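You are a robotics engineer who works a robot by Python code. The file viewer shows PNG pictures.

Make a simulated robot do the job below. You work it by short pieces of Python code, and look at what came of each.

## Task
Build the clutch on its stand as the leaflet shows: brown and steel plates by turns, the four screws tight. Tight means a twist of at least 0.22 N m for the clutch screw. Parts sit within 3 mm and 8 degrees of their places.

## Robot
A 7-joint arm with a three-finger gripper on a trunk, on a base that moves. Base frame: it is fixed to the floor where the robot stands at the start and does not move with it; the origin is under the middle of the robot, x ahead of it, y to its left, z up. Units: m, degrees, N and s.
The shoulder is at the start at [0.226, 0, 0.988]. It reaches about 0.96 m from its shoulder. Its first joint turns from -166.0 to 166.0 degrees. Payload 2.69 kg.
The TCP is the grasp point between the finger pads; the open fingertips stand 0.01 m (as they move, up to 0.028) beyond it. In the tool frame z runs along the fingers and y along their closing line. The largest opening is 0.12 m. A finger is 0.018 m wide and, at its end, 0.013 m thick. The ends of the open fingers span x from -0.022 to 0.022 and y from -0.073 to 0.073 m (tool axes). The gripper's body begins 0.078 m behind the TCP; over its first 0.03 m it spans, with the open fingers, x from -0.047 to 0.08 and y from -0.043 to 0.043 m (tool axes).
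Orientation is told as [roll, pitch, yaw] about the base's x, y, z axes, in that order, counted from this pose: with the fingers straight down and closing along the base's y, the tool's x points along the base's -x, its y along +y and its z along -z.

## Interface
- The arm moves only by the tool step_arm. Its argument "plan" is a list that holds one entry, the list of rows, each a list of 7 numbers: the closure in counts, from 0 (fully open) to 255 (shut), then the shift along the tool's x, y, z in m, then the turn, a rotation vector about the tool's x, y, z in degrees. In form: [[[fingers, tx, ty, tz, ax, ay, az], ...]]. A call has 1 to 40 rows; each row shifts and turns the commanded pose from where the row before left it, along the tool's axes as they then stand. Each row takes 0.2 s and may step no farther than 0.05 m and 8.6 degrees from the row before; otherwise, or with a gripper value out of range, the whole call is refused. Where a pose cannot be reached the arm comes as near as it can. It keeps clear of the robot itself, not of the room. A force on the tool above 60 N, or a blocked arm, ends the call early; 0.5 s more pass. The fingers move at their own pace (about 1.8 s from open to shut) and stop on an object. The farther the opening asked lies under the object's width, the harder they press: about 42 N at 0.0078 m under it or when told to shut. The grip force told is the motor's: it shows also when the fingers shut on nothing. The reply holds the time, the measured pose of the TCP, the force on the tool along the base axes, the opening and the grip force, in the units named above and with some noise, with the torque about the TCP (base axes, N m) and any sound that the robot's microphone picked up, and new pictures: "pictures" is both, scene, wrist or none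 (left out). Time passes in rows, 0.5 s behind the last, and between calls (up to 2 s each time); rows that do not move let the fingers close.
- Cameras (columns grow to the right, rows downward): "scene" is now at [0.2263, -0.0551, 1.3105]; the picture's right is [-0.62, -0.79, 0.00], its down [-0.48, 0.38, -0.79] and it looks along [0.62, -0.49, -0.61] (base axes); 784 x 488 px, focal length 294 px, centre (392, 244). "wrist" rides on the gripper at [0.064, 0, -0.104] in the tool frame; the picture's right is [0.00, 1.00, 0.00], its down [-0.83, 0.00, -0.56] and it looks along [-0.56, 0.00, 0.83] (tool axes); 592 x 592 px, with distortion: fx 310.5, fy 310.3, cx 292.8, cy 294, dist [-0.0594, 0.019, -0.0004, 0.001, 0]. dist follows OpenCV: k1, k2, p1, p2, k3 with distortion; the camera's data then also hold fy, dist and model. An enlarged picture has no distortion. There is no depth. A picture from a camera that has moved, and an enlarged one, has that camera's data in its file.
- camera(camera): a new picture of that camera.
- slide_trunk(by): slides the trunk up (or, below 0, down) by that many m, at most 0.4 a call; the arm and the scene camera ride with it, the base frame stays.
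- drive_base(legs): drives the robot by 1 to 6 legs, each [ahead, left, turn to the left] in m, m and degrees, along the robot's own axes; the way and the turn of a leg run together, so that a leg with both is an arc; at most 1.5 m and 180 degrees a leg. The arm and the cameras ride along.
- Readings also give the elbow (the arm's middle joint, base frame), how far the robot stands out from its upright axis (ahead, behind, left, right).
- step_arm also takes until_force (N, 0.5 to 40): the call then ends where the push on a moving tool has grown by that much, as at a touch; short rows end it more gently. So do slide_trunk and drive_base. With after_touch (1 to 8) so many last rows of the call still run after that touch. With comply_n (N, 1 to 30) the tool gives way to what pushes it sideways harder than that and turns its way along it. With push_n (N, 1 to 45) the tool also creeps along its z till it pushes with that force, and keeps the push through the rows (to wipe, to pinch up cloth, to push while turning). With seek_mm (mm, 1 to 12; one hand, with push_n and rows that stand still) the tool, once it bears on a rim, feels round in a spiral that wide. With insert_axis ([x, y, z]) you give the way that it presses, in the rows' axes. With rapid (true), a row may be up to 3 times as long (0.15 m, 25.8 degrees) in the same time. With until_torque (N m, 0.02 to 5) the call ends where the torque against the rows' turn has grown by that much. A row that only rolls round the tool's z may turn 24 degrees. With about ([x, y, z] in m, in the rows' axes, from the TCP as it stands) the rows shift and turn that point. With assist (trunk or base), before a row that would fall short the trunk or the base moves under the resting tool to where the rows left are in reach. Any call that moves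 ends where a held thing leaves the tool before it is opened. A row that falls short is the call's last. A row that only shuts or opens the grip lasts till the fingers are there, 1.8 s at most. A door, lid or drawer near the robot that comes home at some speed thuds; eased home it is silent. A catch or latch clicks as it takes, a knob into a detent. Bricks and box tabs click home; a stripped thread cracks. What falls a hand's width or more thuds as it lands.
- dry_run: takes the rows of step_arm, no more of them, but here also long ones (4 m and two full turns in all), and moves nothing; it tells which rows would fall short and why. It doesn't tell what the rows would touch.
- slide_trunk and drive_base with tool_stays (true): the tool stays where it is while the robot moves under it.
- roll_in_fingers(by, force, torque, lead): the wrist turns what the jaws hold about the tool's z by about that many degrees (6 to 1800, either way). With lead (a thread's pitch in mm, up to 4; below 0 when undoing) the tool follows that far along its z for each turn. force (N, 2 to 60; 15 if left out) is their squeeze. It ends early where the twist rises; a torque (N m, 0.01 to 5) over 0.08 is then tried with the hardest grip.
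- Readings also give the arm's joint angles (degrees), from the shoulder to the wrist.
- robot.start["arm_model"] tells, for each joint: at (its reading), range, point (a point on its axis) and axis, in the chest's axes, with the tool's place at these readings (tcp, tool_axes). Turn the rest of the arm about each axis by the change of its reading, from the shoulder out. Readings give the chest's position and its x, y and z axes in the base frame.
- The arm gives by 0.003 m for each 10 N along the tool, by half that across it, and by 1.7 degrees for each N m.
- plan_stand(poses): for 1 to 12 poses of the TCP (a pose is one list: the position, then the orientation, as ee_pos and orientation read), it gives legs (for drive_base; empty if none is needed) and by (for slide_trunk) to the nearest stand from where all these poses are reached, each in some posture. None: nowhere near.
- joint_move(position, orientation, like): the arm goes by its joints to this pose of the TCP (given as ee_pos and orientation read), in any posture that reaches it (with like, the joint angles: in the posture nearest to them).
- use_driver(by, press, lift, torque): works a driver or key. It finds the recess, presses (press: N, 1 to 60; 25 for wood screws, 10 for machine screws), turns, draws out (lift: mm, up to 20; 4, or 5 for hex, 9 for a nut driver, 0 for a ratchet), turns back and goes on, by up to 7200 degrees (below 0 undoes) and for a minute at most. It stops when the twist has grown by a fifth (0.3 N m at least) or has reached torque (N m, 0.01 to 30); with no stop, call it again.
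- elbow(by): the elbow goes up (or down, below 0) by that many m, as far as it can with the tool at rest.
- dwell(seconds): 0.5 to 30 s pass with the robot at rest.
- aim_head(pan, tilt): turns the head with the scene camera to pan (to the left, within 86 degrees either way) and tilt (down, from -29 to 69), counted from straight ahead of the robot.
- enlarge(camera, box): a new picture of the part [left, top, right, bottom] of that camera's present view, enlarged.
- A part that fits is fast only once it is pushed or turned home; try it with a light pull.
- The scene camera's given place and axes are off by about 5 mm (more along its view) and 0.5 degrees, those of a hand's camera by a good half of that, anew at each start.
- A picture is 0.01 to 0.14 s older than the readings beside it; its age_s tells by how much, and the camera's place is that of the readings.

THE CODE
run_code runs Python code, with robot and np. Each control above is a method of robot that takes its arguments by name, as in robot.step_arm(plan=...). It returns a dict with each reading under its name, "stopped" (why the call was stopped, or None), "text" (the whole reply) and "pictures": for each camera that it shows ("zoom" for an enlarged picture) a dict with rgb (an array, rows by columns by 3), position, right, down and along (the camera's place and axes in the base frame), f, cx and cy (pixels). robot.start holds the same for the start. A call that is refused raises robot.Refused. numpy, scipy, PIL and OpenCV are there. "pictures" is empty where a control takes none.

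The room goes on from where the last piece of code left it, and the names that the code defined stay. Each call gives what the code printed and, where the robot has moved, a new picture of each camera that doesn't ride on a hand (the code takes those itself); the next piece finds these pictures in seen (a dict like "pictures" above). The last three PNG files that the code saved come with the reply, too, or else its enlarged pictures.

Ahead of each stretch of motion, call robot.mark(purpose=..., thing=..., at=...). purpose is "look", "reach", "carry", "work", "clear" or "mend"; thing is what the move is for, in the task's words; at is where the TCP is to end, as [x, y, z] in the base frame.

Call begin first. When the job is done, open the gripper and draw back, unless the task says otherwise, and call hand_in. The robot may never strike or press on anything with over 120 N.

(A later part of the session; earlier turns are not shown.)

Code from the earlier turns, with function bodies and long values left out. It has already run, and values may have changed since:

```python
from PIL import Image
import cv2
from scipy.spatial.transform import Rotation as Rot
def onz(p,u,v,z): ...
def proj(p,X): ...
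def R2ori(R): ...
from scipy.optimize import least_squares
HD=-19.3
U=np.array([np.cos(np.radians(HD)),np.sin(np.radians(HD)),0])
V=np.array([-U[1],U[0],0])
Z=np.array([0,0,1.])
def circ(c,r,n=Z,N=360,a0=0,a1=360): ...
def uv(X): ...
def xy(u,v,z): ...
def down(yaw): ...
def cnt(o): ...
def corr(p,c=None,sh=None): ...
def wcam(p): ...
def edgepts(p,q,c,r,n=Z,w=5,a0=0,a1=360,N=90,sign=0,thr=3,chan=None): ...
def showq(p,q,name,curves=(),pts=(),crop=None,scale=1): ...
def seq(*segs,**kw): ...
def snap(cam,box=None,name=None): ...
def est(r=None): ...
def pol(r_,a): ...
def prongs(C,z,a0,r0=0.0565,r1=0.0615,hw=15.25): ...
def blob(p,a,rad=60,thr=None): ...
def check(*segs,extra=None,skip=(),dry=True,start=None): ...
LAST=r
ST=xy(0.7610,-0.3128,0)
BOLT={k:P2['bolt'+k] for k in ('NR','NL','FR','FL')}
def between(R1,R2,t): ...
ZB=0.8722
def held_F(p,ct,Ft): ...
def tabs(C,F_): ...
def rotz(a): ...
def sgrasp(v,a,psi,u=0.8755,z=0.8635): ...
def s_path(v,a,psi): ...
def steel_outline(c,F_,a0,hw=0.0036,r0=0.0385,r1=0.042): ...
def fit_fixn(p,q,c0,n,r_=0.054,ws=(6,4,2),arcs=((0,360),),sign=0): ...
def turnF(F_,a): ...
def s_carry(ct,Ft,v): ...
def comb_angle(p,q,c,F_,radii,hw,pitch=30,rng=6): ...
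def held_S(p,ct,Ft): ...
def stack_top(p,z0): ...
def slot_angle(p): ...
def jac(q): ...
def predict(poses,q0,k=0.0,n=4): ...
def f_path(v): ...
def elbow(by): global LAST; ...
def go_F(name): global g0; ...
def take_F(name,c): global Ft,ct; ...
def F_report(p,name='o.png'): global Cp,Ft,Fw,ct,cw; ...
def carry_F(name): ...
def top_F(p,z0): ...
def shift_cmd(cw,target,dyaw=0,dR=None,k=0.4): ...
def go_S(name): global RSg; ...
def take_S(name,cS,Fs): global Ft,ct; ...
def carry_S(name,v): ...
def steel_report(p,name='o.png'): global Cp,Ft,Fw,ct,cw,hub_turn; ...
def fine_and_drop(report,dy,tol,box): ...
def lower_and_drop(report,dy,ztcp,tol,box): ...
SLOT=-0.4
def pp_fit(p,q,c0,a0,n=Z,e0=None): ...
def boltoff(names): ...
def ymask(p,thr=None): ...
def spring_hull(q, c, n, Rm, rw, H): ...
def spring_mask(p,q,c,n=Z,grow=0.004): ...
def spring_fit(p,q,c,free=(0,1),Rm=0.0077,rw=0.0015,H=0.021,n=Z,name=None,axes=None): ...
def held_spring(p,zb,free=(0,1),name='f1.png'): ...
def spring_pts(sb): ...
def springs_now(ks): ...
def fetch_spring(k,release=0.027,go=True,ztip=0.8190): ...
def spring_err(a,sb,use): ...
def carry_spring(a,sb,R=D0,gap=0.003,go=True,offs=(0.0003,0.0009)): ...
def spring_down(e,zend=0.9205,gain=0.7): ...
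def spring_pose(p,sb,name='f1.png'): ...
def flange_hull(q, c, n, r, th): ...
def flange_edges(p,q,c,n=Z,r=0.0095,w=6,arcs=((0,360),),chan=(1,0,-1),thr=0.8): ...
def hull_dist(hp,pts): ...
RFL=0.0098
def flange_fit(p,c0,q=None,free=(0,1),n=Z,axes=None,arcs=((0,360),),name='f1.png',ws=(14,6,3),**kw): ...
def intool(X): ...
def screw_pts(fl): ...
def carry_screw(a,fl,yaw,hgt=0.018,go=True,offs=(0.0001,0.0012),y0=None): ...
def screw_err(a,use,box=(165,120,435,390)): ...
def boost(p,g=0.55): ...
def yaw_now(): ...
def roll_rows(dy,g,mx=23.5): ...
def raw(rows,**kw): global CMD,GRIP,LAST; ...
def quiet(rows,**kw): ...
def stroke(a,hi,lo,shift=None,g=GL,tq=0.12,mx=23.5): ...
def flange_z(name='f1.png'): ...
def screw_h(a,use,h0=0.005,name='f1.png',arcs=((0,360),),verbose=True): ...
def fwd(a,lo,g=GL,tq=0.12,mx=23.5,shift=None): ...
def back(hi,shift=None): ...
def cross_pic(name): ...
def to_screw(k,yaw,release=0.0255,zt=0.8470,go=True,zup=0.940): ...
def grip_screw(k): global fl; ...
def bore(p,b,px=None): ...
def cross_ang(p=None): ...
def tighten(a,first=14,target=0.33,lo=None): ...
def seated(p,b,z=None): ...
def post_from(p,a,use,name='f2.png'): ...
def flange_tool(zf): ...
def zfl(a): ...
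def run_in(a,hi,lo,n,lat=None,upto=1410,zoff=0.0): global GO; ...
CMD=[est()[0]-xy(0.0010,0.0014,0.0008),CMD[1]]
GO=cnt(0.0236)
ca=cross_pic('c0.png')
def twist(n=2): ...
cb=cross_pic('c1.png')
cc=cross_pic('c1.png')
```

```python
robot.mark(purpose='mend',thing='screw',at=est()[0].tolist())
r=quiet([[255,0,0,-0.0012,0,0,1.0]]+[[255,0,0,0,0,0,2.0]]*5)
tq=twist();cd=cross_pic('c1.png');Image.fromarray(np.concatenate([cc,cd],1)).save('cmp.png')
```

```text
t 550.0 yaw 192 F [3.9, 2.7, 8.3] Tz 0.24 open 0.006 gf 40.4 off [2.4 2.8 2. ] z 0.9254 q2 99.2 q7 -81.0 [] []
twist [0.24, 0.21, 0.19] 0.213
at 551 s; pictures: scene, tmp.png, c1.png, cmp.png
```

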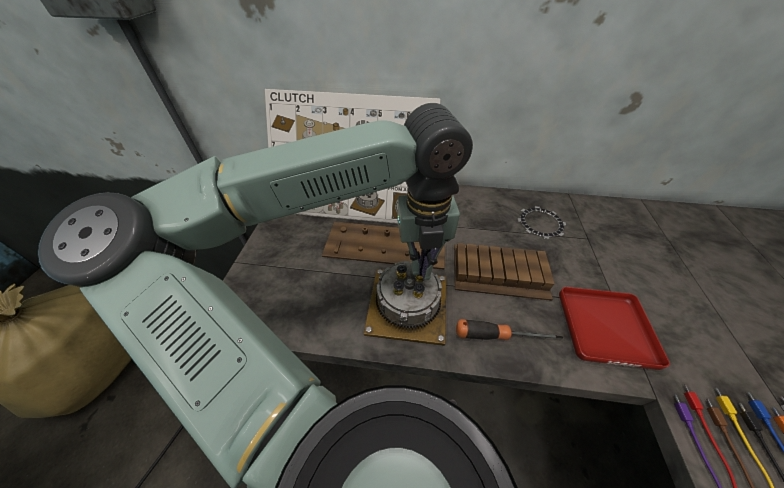

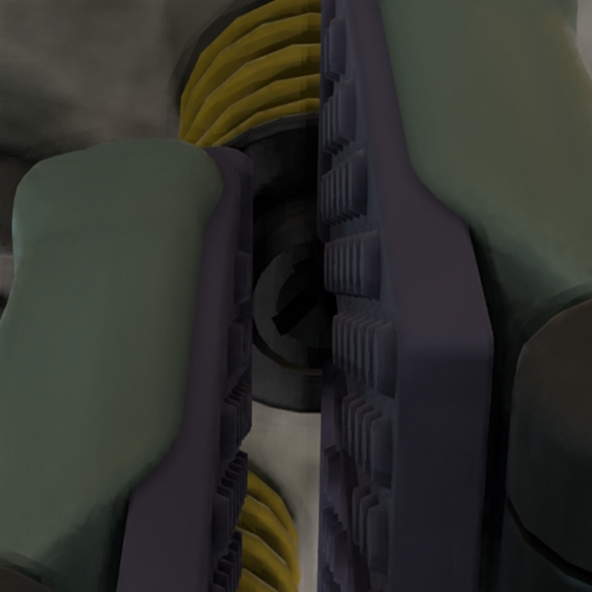

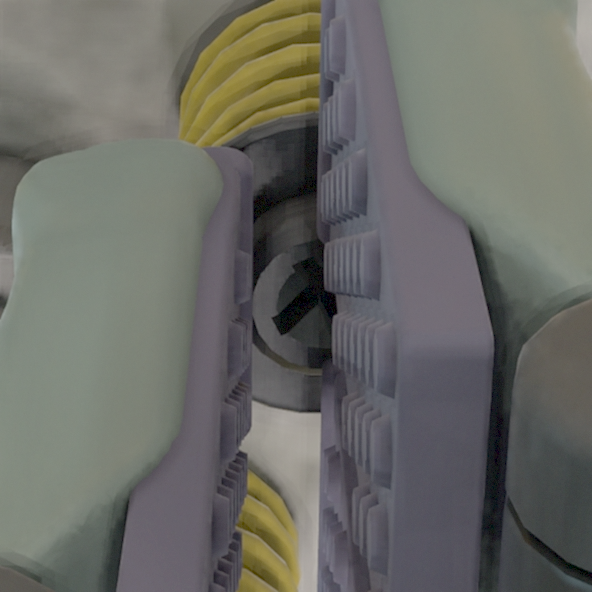

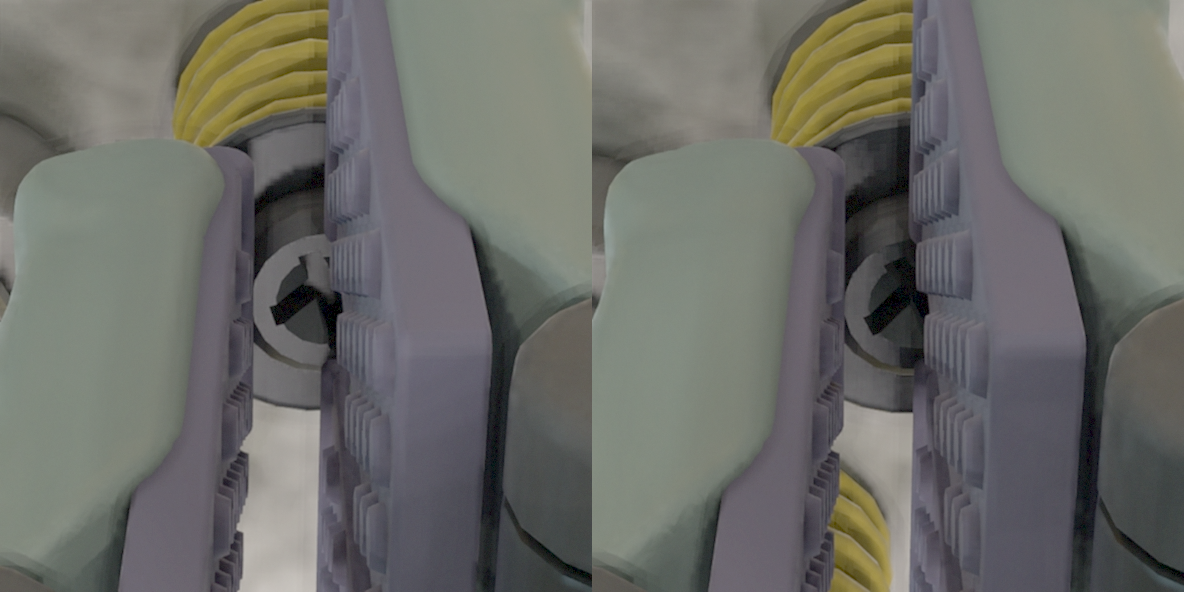

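```python
c0=uv(CMD[0]);y_=yaw_now();tg=xy(0.80,-0.17,1.02)
wp=[(xy(c0[0],c0[1],c0[2]+0.030),CMD[1]),(xy(0.783,-0.30,0.99),CMD[1]),(tg,CMD[1])]
segs=[(wp,lambda f:cnt(0.018) if f<0.9 else 0,0.03)]
cl,ok=check(*segs,skip=('pp','posts'))
if ok and cl>5:
    robot.mark(purpose='clear',thing='screw',at=tg.tolist())
    seq(('grip',cnt(0.018),1),*segs)
    sF=snap('scene')
    pc=proj(corr(sF),ST+0.865*Z)[0]
    w1_=snap('scene',box=[int(pc[0]-66),int(pc[1]-42),int(pc[0]+66),int(pc[1]+42)],name='end1.png')
    w2_=snap('wrist',name='end2.png')
```

```text
9 rows; clearance mm [(29.1, 'basket', 0), (86.4, 'driver', 0), (93.8, 'block', 0), (101.6, 'table', 0)] every row is in reach
t 554.1 uvz [ 0.7995 -0.1676  1.0199] ori [0.3, 0.1, 173.1] F [0.3, -0.3, -1.3] T [0.02, 0.02, 0.01] open 0.1203 gf 0.0 q [-82.8, 107.5, 66.3, 114.1, 63.6, 102.9, -48.1] stopped None
  > joints allow a turn about the tool's z of: [220.0, -30.0]
  fk [ 0.7985 -0.1674  1.0194] fk-cmd mm [-1.5  2.6 -0.6] read-cmd [-0.5  2.4 -0.1] deg [-0.26 -0.03  0.  ] chest [0.2095, -0.4214, 1.036]
at 554 s; pictures: scene, end1.png, end2.png
```

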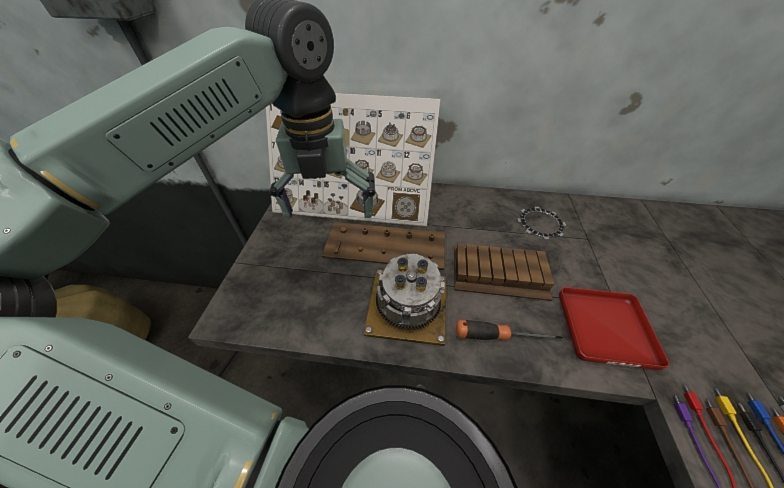

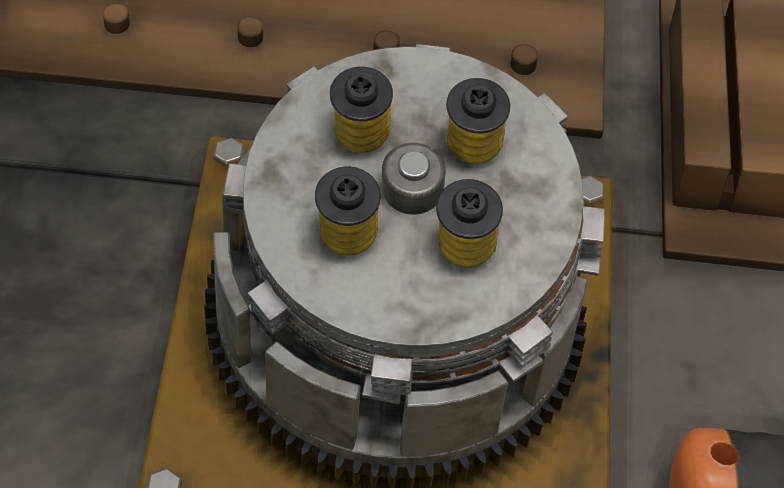

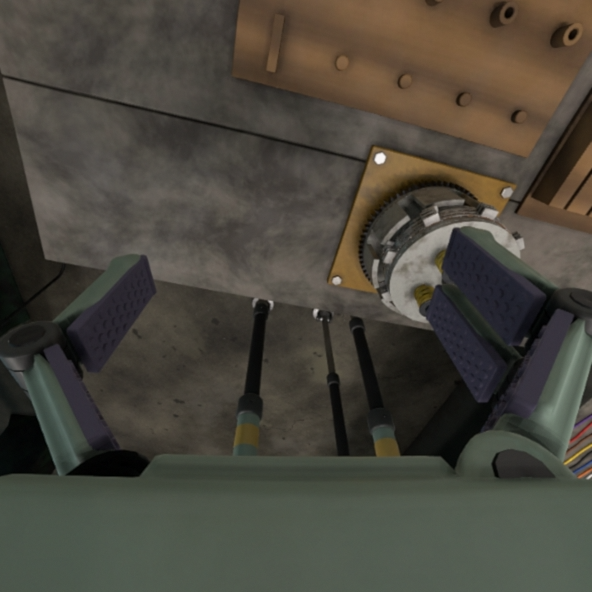

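```python
print(LAST['text'])
sF=snap('scene');qF=corr(sF)
pc=proj(qF,ST+0.865*Z)[0]
m1=snap('scene',box=[int(pc[0]-50),int(pc[1]-5),int(pc[0]+50),int(pc[1]+57)],name='m1.png')
m2=snap('scene',box=[int(pc[0]-66),int(pc[1]-46),int(pc[0]+66),int(pc[1]+36)],name='tmp.png')
m3=snap('wrist',box=[345,165,535,355],name='m3.png')
Image.fromarray(cv2.resize(boost(m1,0.7),None,fx=2,fy=2,interpolation=cv2.INTER_CUBIC)).save('m1.png')
Image.fromarray(cv2.resize(boost(m3,0.7),None,fx=2,fy=2,interpolation=cv2.INTER_CUBIC)).save('m3.png')
```

```text
clock: 554.1
ee_pos: [0.6992, -0.4224, 1.0199]
orientation: [0.3, 0.1, 173.1]
wrist_force: [0.3, -0.3, -1.3]
wrist_torque: [0.02, 0.02, 0.01]
opening: 0.1203
gripper_force: 0.0
joint angles: [-82.8, 107.5, 66.3, 114.1, 63.6, 102.9, -48.1]
elbow: [0.4757, -0.1553, 1.1591]
joints allow a turn about the tool's z of: [220.0, -30.0]
trunk travel left (down, up): [-0.613, 0.0]
robot x, y, heading: [0.0904, -0.3859, -16.9]
stands out: [0.681, 0.306, 0.407, 0.306]
chest position: [0.2095, -0.4214, 1.036]
chest axes: [[0.9564, -0.292, 0.0], [0.292, 0.9564, 0.0], [0.0, 0.0, 1.0]]
head pan, tilt: [5.0, 48.0]
at 554 s; pictures: tmp.png, m1.png, m3.png
```

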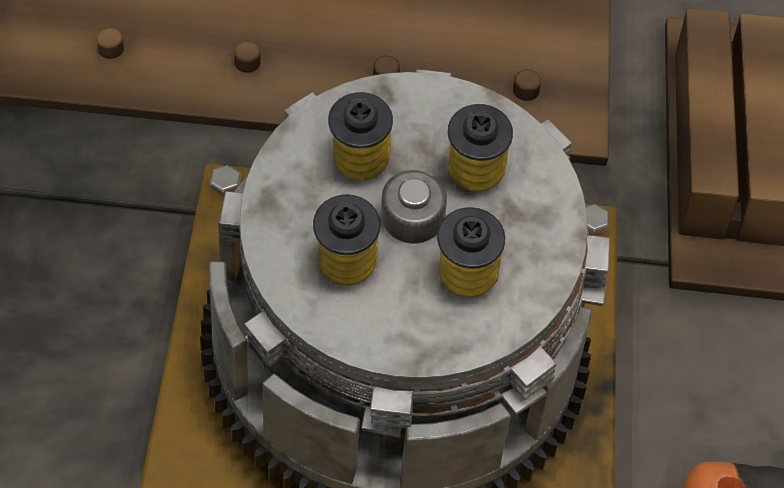

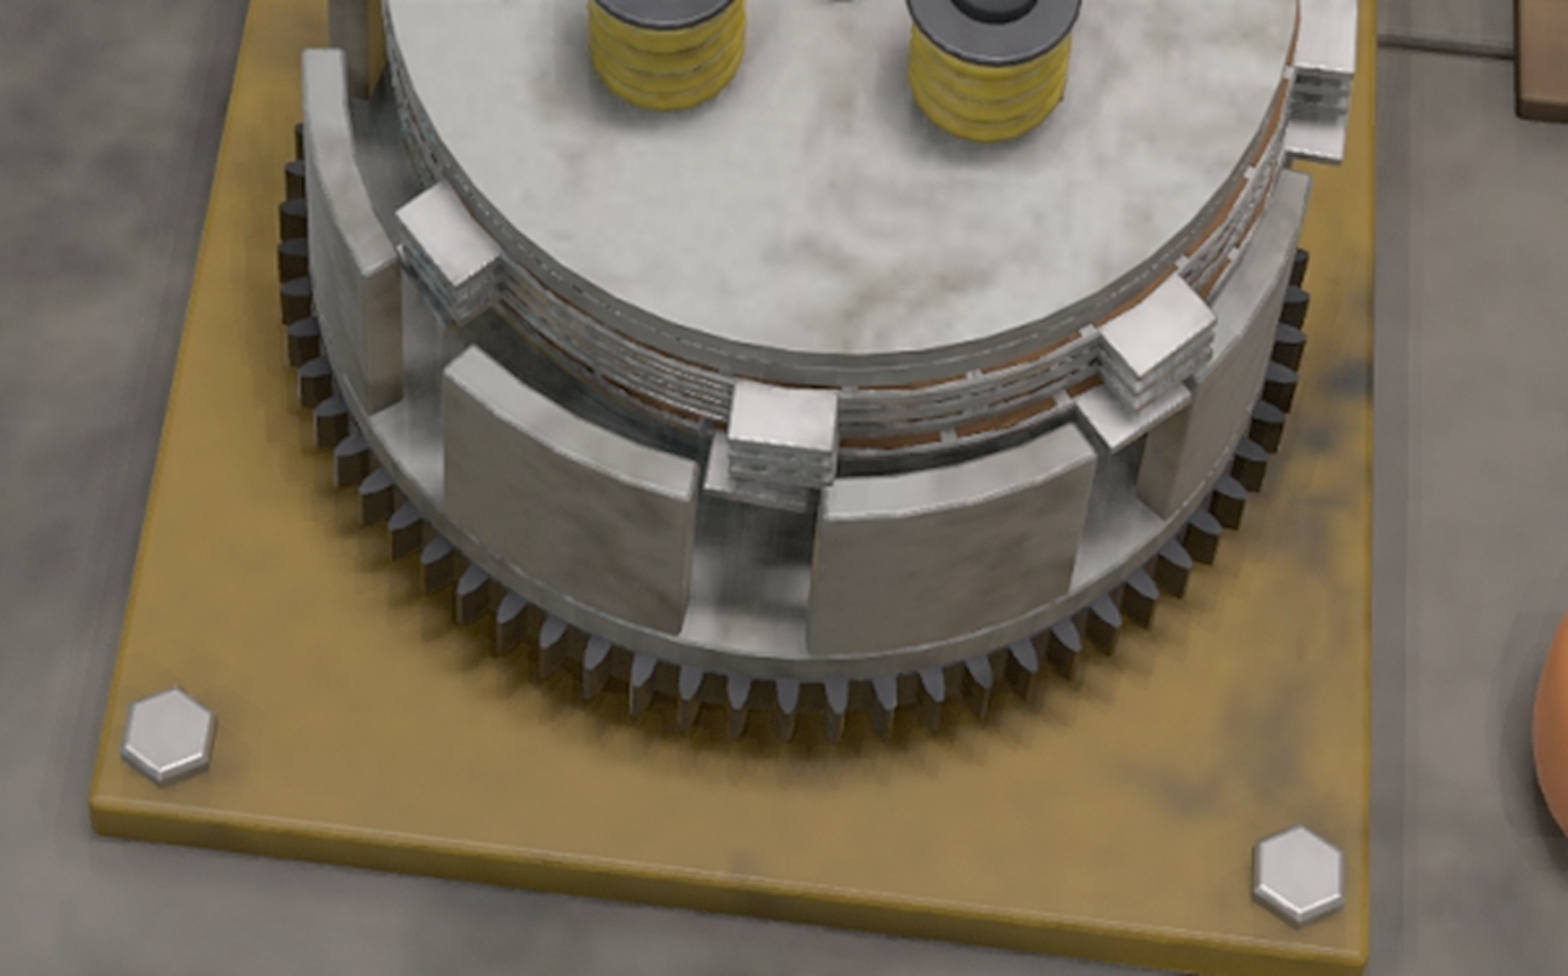

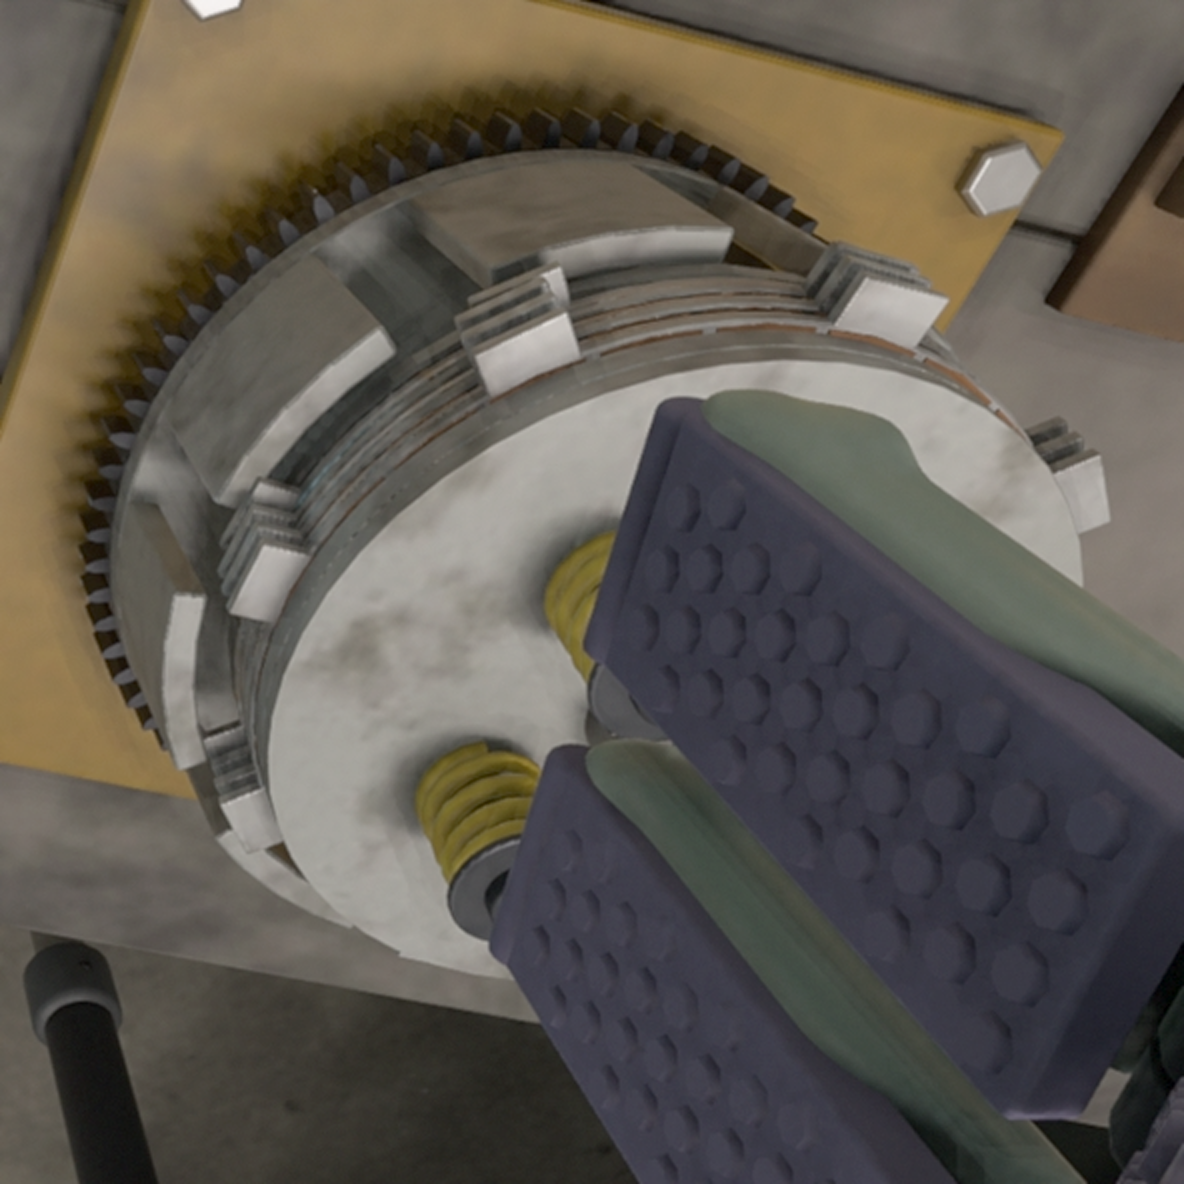

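```python
for n in ['TC','S','sq','HB','BK','Ch','ZP','ZB','SLOT','PPc','xh','hc','hc2']:
    try:
        o=globals()[n];print(n,(uv(o) if isinstance(o,np.ndarray) and o.shape==(3,) else o) if not isinstance(o,dict) else 'pic')
    except Exception as ex: print(n,ex)
```

```text
TC [array([ 0.7997, -0.4238,  0.8376]), array([[-0.9432,  0.3322,  0.0044],
       [ 0.3322,  0.9432, -0.0033],
       [-0.0052, -0.0017, -1.    ]])]
S [ 0.33 -0.44  1.03]
sq <function sq at 0x7fc7e03791c0>
HB [ 1.044  -0.4767  0.    ]
BK [ 0.7314 -0.0838  0.    ]
Ch [ 0.7615 -0.3127  0.8985]
ZP 0.8958
ZB 0.8722
SLOT -0.4
PPc [0.838  0.0145 0.    ]
xh (array([ 0.6626, -0.3208,  0.8165,  0.0119]), 0.072, 90)
hc [-0.0005  0.0006  0.0031]
hc2 [-0.0005  0.0006  0.0031]
at 554 s; pictures: none, as the robot has not moved
```

```python
print({k:uv(v_) for k,v_ in BOLT.items()})
m4=snap('scene',box=[int(pc[0]-80),int(pc[1]-48),int(pc[0]+80),int(pc[1]+52)],name='tmp.png')
for p_,q_ in ((m4,corr(m4)),(m3,wcam(m3))):
    for n_,X in BOLT.items():
        a=proj(q_,X)[0]
        if 10<a[0]<p_['rgb'].shape[1]-10 and 10<a[1]<p_['rgb'].shape[0]-10:
            b=blob(p_,a,rad=30);print(n_,np.round(a,1),np.round(b,1),np.round(uv(onz(q_,*b,X[2])-X)*1000,1))
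showq(m4,corr(m4),'f1.png',prongs(ST,ZB,22.5+SLOT),pts=list(BOLT.values()),scale=1.6);
```

```text
{'NR': array([ 0.6918, -0.3815,  0.814 ]), 'NL': array([ 0.6923, -0.2438,  0.8135]), 'FR': array([ 0.8301, -0.3817,  0.8137]), 'FL': array([ 0.8297, -0.2437,  0.814 ])}
NL [200.4 437. ] [199.8 436.1] [0.3 0.3 0. ]
FR [557.7 188.1] [547.5 192.2] [-2.8  4.5  0. ]
FL [254.1 156.1] [269.6 167.8] [-5.6 -8.   0. ]
NR [298.8 421.1] [315.4 404.1] [ 9.1 -2.4  0. ]
FR [504.6  81.7] [501.5  90.1] [-2.6 -0.6  0. ]
at 554 s; pictures: tmp.png, f1.png
```

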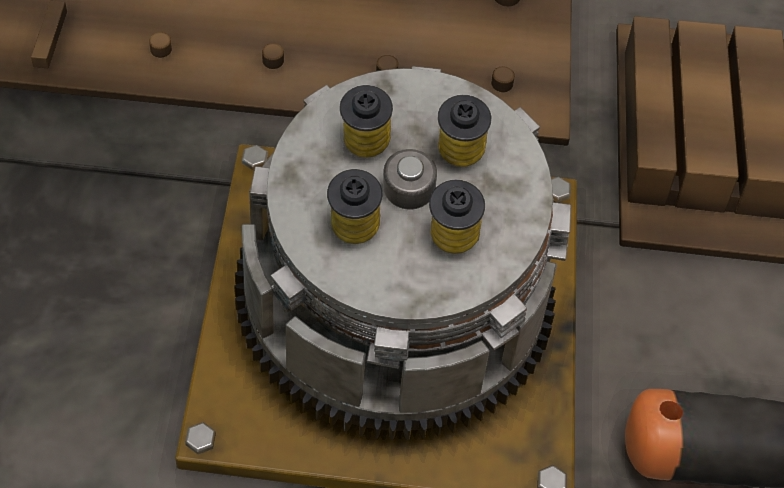

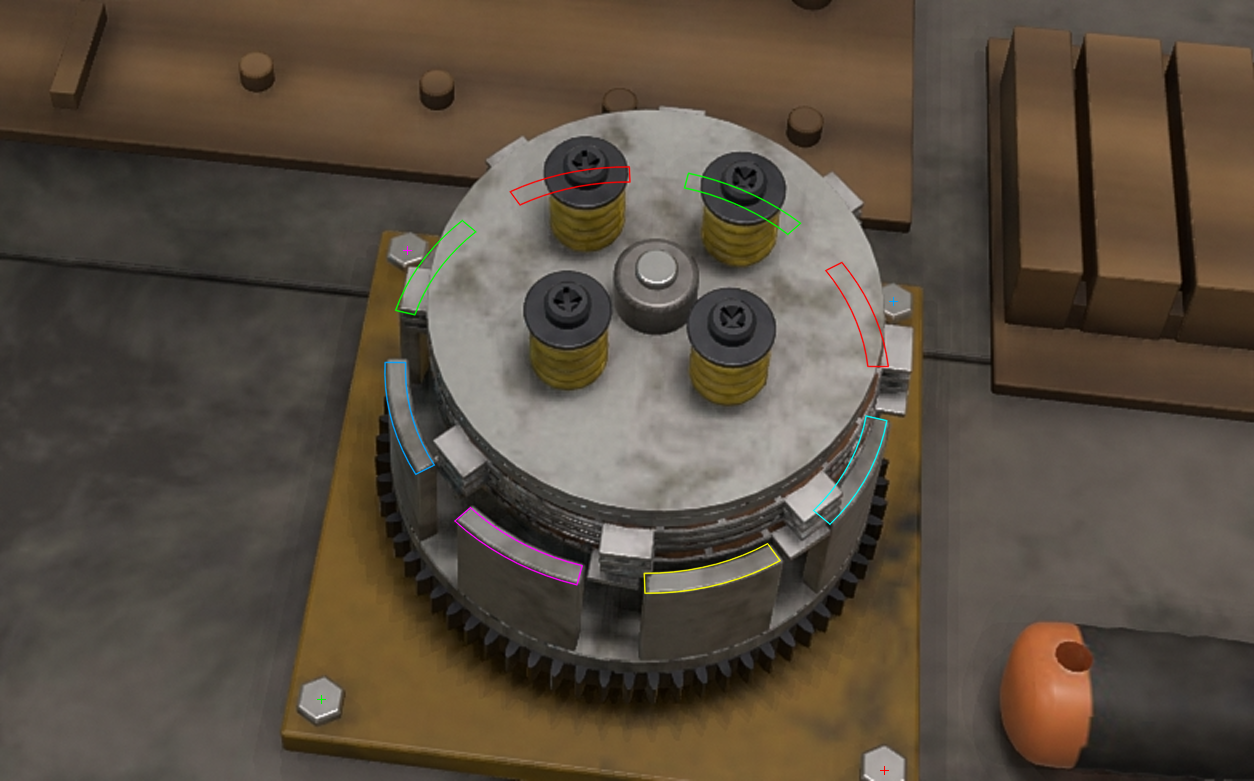

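```python
def pack_frame(x):
    C=xy(*x[:3]);Rm_=Rot.from_rotvec(x[3]*U+x[4]*V).as_matrix()@np.stack([pol(1,np.degrees(x[5])),pol(1,np.degrees(x[5])+90),Z],1);return C,Rm_
def pack_circles(x,hf=0.0222):
    C,F_=pack_frame(x);out=[(C,0.054,-1,0)]
    for b in (45,135,225,315): out.append((C+F_@np.array([0.026*np.cos(np.radians(b)),0.026*np.sin(np.radians(b)),hf]),RFL,1,0.001))
    return out,F_[:,2]
def fit_pack(views,x0,ws=(10,5,3,2),name='f1.png',usefl=None,hf=0.0222):
    x=np.array(x0,float)
    for w_ in ws:
        cs,n=pack_circles(x,hf);data=[]
        for vi,(p_,q_,items) in enumerate(views):
            zz=dict(p_);zz['rgb']=255*(p_['rgb']/255.)**0.6
            for k,arcs in items:
                c,r_,sg,th=cs[k]
                E=[edgepts(zz,q_,c-0.5*th*n,r_+0.1*th,n,w_,a,b,N=int(abs(b-a)/3),sign=sg,thr=1.5,chan=(.5,.5,0)) for a,b in arcs];E=[e for e in E if len(e)]
                if E: data.append((q_,k,np.concatenate(E)))
        def res(y):
            cs,n=pack_circles(y,hf);return np.concatenate([hull_dist(flange_hull(q_,cs[k][0],n,cs[k][1],cs[k][3]),E) for q_,k,E in data])
        s=least_squares(res,x,x_scale=[.001]*3+[.02]*3,loss='cauchy',f_scale=0.4);x=s.x
    cs,n=pack_circles(x,hf);print('pack top centre',np.round(x[:3],4),'tilt about u,v',np.round(np.degrees(x[3:5]),2),'turn',round(np.degrees(x[5]),2),'res',round(np.median(np.abs(s.fun)),2))
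    ims=[showq(p_,q_,None,[circ(c,r_,n) for c,r_,_,_ in cs]) for p_,q_,_ in views];h=max(i.shape[0] for i in ims)
    Image.fromarray(np.concatenate([np.pad(i,((0,h-i.shape[0]),(0,0),(0,0))) for i in ims],1)).save(name);return x
q2_=corr(m2);FULL=((0,360),)
picks={45:(360,119),135:(346,222),225:(471,237),315:(480,131)}
def r0(y):
    cs,n=pack_circles(y);o=[(proj(q2_,cs[i+1][0])[0]-picks[b]) for i,b in enumerate((45,135,225,315))];A=proj(q2_,circ(cs[0][0],0.054,n,200));
    return np.concatenate(o+[[A[:,0].min()-240,A[:,0].max()-587,A[:,1].min()-72,A[:,1].max()-376]])
x0=least_squares(r0,[0.765,-0.316,0.9,0,0,-0.05],x_scale=[.001]*3+[.02]*3).x;print(np.round(x0,4))
xp=fit_pack([(m2,q2_,[(k,FULL) for k in range(5)])],x0,ws=(5,3,2))
xp2=fit_pack([(m2,q2_,[(k,FULL) for k in range(5)]),(m3,wcam(m3),[(0,FULL)])],xp,ws=(8,5,3,2))
```

```text
[ 0.7629 -0.3157  0.8985 -0.0193 -0.0868 -0.0124]
pack top centre [ 0.7612 -0.3157  0.9011] tilt about u,v [-1.16 -5.14] turn -0.53 res 0.38
pack top centre [ 0.7614 -0.3157  0.9009] tilt about u,v [-1.1  -5.28] turn -0.48 res 0.35
at 554 s; pictures: f1.png
```

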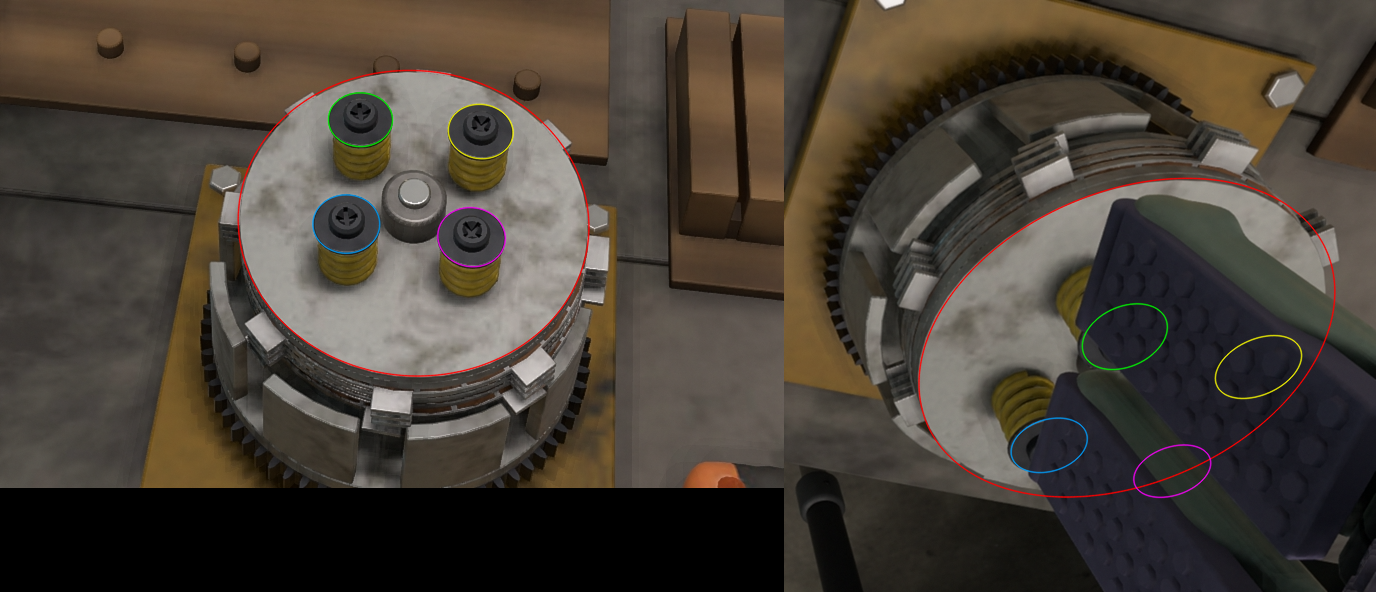

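```python
def pack_grasp(x,yaw=225,zf=0.014):
    C,F_=pack_frame(x);Rt=Rot.from_rotvec(x[3]*U+x[4]*V).as_matrix();R=Rt@down(HD+yaw+np.degrees(x[5]))
    return C+0.0222*F_[:,2]-R@np.array([0,0.0005,zf]),R
Tg,Rg=pack_grasp(xp2);print(uv(Tg),R2ori(Rg))
GP=cnt(0.088);hovp=Tg-Rg[:,2]*0.020-xy(0.0008,0.0012,0)
segs=[([(xy(0.775,-0.27,1.0),between(CMD[1],Rg,0.7)),(hovp-Rg[:,2]*0.015,Rg)],GP,0.028),([(hovp,Rg)],None,0.007)]
cl,ok=check(*segs,skip=('pp',))
if ok:
    robot.mark(purpose='mend',thing='clutch hub with its plates',at=Tg.tolist())
    seq(*segs)
    n1=snap('wrist',box=[110,70,480,440],name='tmp.png')
    n2=snap('scene',box=[int(pc[0]-66),int(pc[1]-46),int(pc[0]+66),int(pc[1]+36)],name='tmp2.png')
    xp3=fit_pack([(n1,wcam(n1),[(k,FULL) for k in range(5)])],xp2,ws=(12,6,3,2))
```

```text
[ 0.7577 -0.3146  0.9369] [   4.4922    2.9935 -154.6625]
12 rows; clearance mm [(39.5, 'posts', 11), (60.5, 'basket', 11), (121.7, 'driver', 11), (122.9, 'block', 11)] every row is in reach
t 557.0 uvz [ 0.7555 -0.3136  0.957 ] ori [4.6, 3.1, -154.3] F [-0.3, -0.4, 0.6] T [0.0, -0.01, -0.01] open 0.0869 gf 0.0 q [-75.4, 109.9, 66.1, 135.5, 63.5, 88.0, -107.1] stopped None
  > joints allow a turn about the tool's z of: [290.0, -30.0]
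  fk [ 0.7558 -0.3136  0.9573] fk-cmd mm [0.8 1.8 0.5] read-cmd [0.5 1.8 0.2] deg [ 0.02 -0.01  0.15] chest [0.2104, -0.4222, 1.0278]
pack top centre [ 0.7611 -0.317   0.8988] tilt about u,v [-0.82 -5.7 ] turn -0.39 res 0.31
at 557 s; pictures: scene, tmp.png, tmp2.png, f1.png
```

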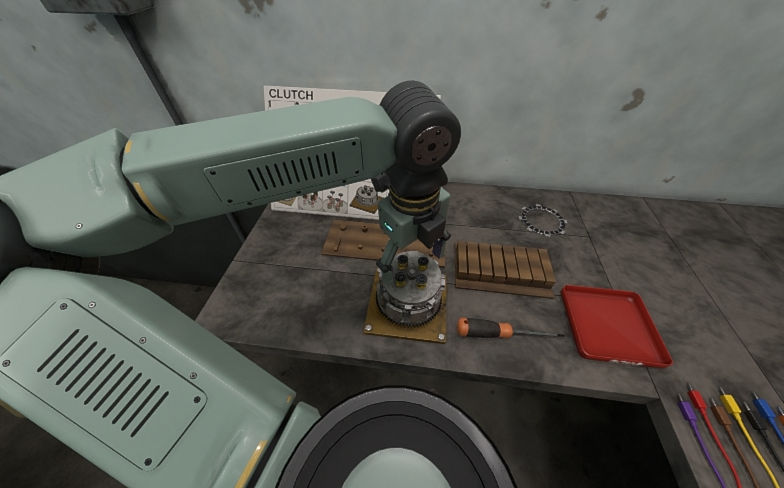

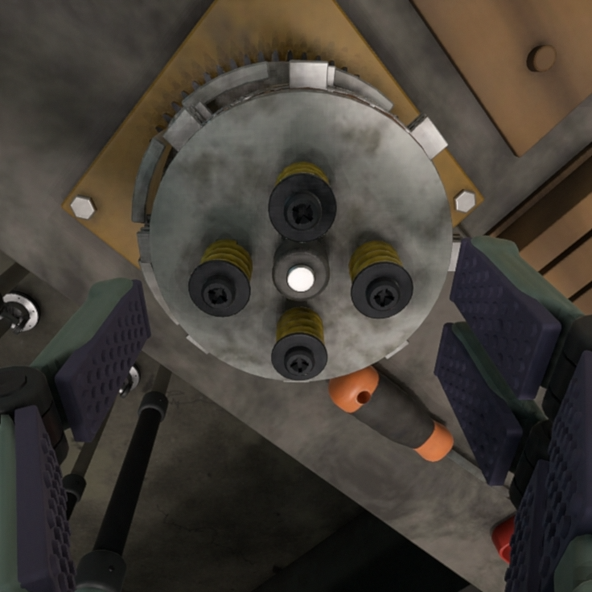

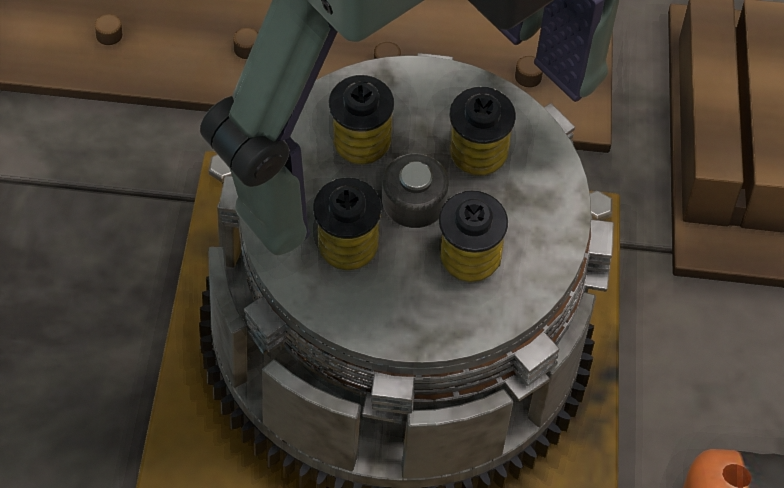

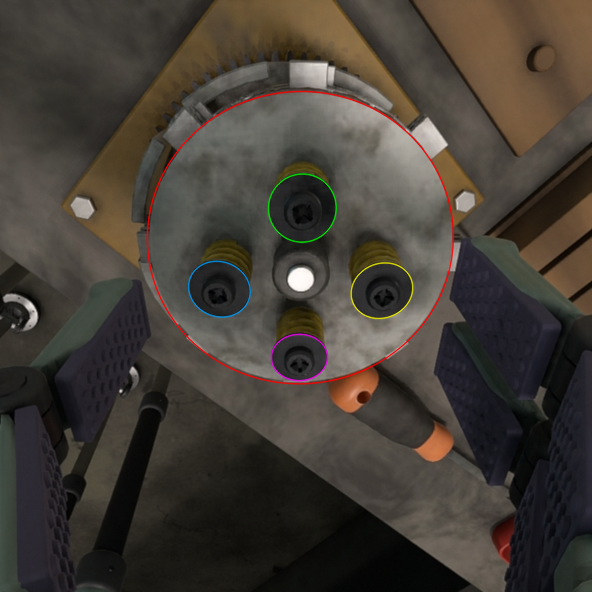

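```python
xp3=fit_pack([(n1,wcam(n1),[(k,FULL) for k in range(1,5)])],xp3,ws=(4,3,2))
Tg,Rg2=pack_grasp(xp3);print(uv(Tg),'now',uv(est()[0]),'tool delta',np.round(intool(Tg)*1000,1))
off=est()[0]-CMD[0];cm=Tg-(0.5*off+0.5*xy(0.0008,0.0012,0))
seq(([(cm,CMD[1])],None,0.007))
n1=snap('wrist',box=[110,70,480,440],name='tmp.png')
xp3=fit_pack([(n1,wcam(n1),[(k,FULL) for k in range(1,5)])],xp3,ws=(6,3,2))
Tg,Rg2=pack_grasp(xp3);print('tool delta',np.round(intool(Tg)*1000,1))
```

```text
pack top centre [ 0.7612 -0.3169  0.8991] tilt about u,v [-0.8  -5.77] turn -0.37 res 0.26
[ 0.7572 -0.316   0.935 ] now [ 0.7558 -0.3136  0.9572] tool delta [-1.9  0.9 22.3]
t 558.2 uvz [ 0.759  -0.3167  0.9334] ori [4.4, 3.0, -154.4] F [-0.4, 0.2, 0.2] T [-0.02, -0.02, -0.02] open 0.0869 gf 0.0 q [-74.7, 109.2, 69.7, 136.9, 66.7, 85.7, -108.2] stopped None
  > joints allow a turn about the tool's z of: [290.0, -40.0]
  fk [ 0.7589 -0.3154  0.9351] fk-cmd mm [2.5 2.2 0.3] read-cmd [ 2.7  0.8 -1.4] deg [-0.02 -0.11  0.37] chest [0.2104, -0.4222, 1.0278]
pack top centre [ 0.762  -0.3166  0.8995] tilt about u,v [-0.85 -5.74] turn -0.4 res 0.25
tool delta [-0.7 -0.5 -0.7]
at 558 s; pictures: scene, tmp.png, f1.png
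```

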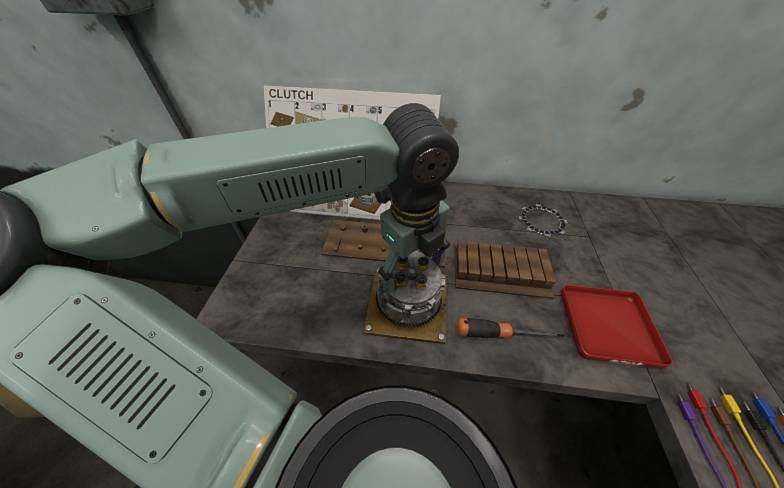

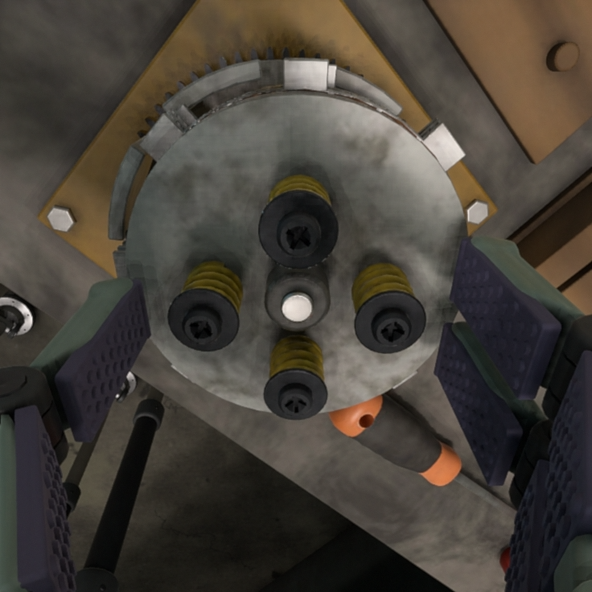

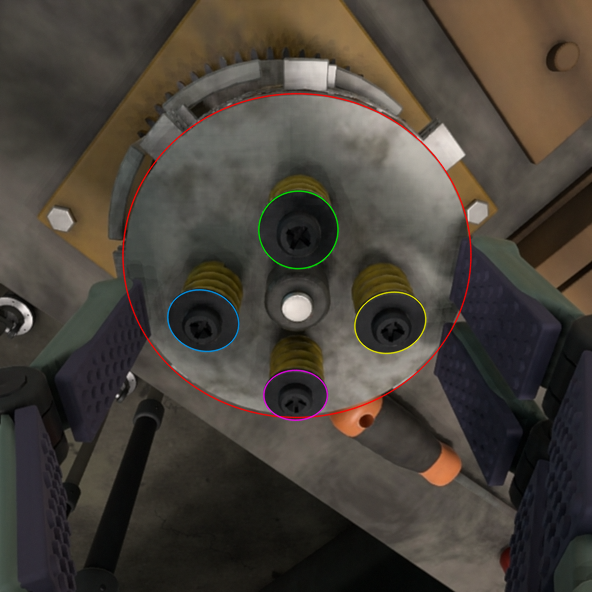

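```python
seq(('grip',cnt(0.0642),3))
n1=snap('wrist',box=[110,70,480,440],name='tmp.png')
xp4=fit_pack([(n1,wcam(n1),[(k,FULL) for k in range(1,5)])],xp3,ws=(6,3,2))
Tg,Rg2=pack_grasp(xp4);print('tool delta',np.round(intool(Tg)*1000,1))
```

```text
t 563.8 uvz [ 0.759  -0.3165  0.9337] ori [4.4, 3.0, -154.4] F [-0.8, 0.7, -0.3] T [0.0, 0.03, 0.01] open 0.0705 gf 24.1 q [-74.7, 109.2, 69.7, 136.9, 66.6, 85.7, -108.2] stopped None
  > mean force: [0.05, 0.32, 0.03]
  > joints allow a turn about the tool's z of: [290.0, -40.0]
  fk [ 0.7585 -0.3156  0.9351] fk-cmd mm [2.2 2.  0.2] read-cmd [ 2.6  1.  -1.1] deg [-0.03 -0.01  0.37] chest [0.2104, -0.4222, 1.0278]
pack top centre [ 0.762  -0.317   0.8993] tilt about u,v [-0.8 -5.8] turn -0.39 res 0.31
tool delta [-0.7 -0.2 -0.4]
at 564 s; pictures: scene, tmp.png, f1.png
```

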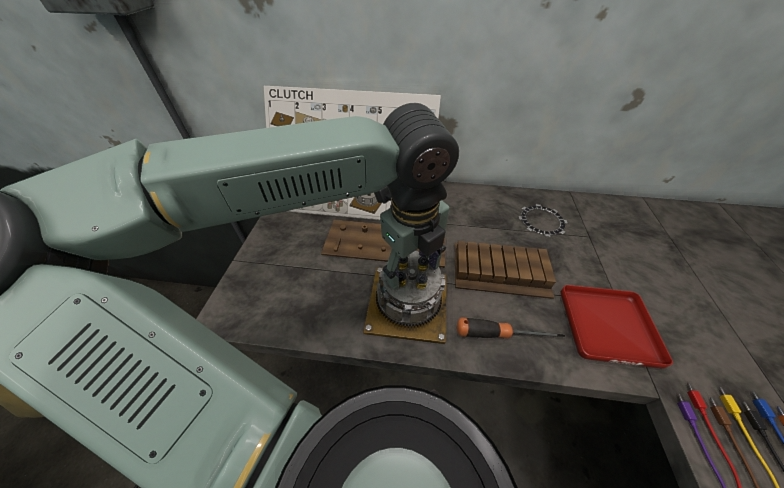

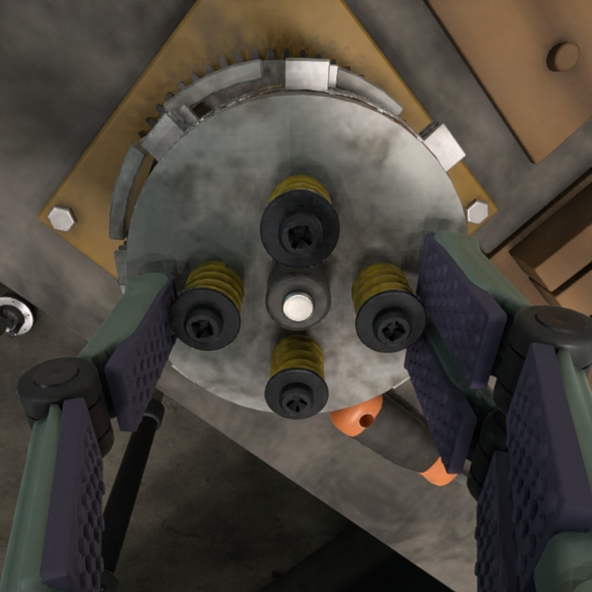

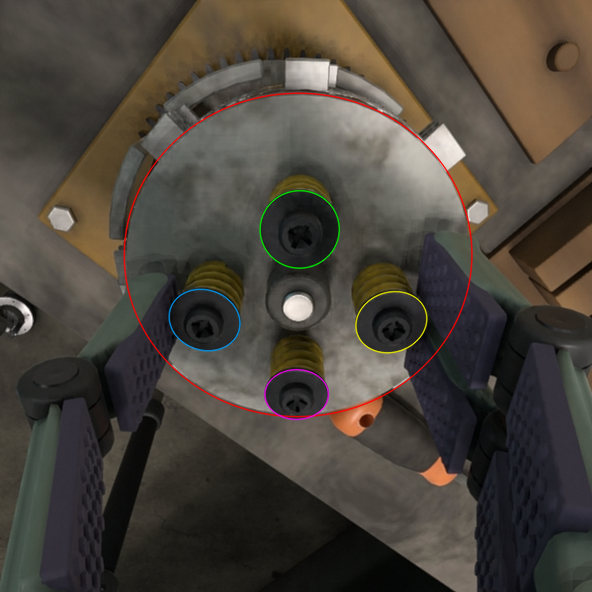

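```python
def pack_in_tool(x):
    C,F_=pack_frame(x);T,R=est();return R.T@(C-T),R.T@F_
ctp,Ftp=pack_in_tool(xp4)
def pack_cmd(centre,turn,off):
    R=np.stack([pol(1,turn),pol(1,turn+90),Z],1)@Ftp.T;return centre-R@ctp-off,R
AX0=xy(0.7608,-0.3135,0)
dR0=est()[1]@CMD[1].T
pz_,Rz_=pack_cmd(AX0+0.9075*Z,-0.4,xy(0.0014,0.0015,0));Rz_=dR0.T@Rz_;print(uv(pz_),R2ori(Rz_))
robot.mark(purpose='mend',thing='clutch hub with its plates',at=(pz_-0.032*Z).tolist())
seq(([(CMD[0]+0.0055*Z,CMD[1])],None,0.003),([(pz_,Rz_)],None,0.002,1.5),('still',None,2))
n1=snap('wrist',box=[110,70,480,440],name='tmp.png')
xp5=fit_pack([(n1,wcam(n1),[(k,FULL) for k in range(1,5)])],[0.7608,-0.3135,0.906,0,0,-0.007],ws=(12,6,3,2))
n2=snap('scene',box=[int(pc[0]-66),int(pc[1]-46),int(pc[0]+66),int(pc[1]+36)],name='tmp2.png')
Image.fromarray(cv2.resize(boost(n2,0.7),None,fx=2,fy=2,interpolation=cv2.INTER_CUBIC)).save('tmp2.png')
```

```text
[ 0.7596 -0.3143  0.9433] [  -0.1741   -0.5504 -154.7778]
t 566.4 uvz [ 0.7616 -0.3131  0.9422] ori [0.1, -0.5, -154.6] F [0.5, 0.6, -7.7] T [0.0, -0.04, -0.02] open 0.0705 gf 24.8 q [-72.3, 110.2, 71.1, 132.2, 62.2, 89.3, -105.6] stopped None
  > mean force: [0.0, -0.02, -7.45]
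  > joints allow a turn about the tool's z of: [280.0, -30.0]
  fk [ 0.7608 -0.312   0.9421] fk-cmd mm [ 1.1  2.2 -1.1] read-cmd [ 1.9  1.2 -1.1] deg [-0.29 -0.2   0.21] chest [0.2107, -0.4223, 1.0277]
pack top centre [ 0.7608 -0.313   0.9064] tilt about u,v [-0.01 -0.07] turn -0.57 res 0.33
at 566 s; pictures: scene, tmp.png, f1.png, tmp2.png
```

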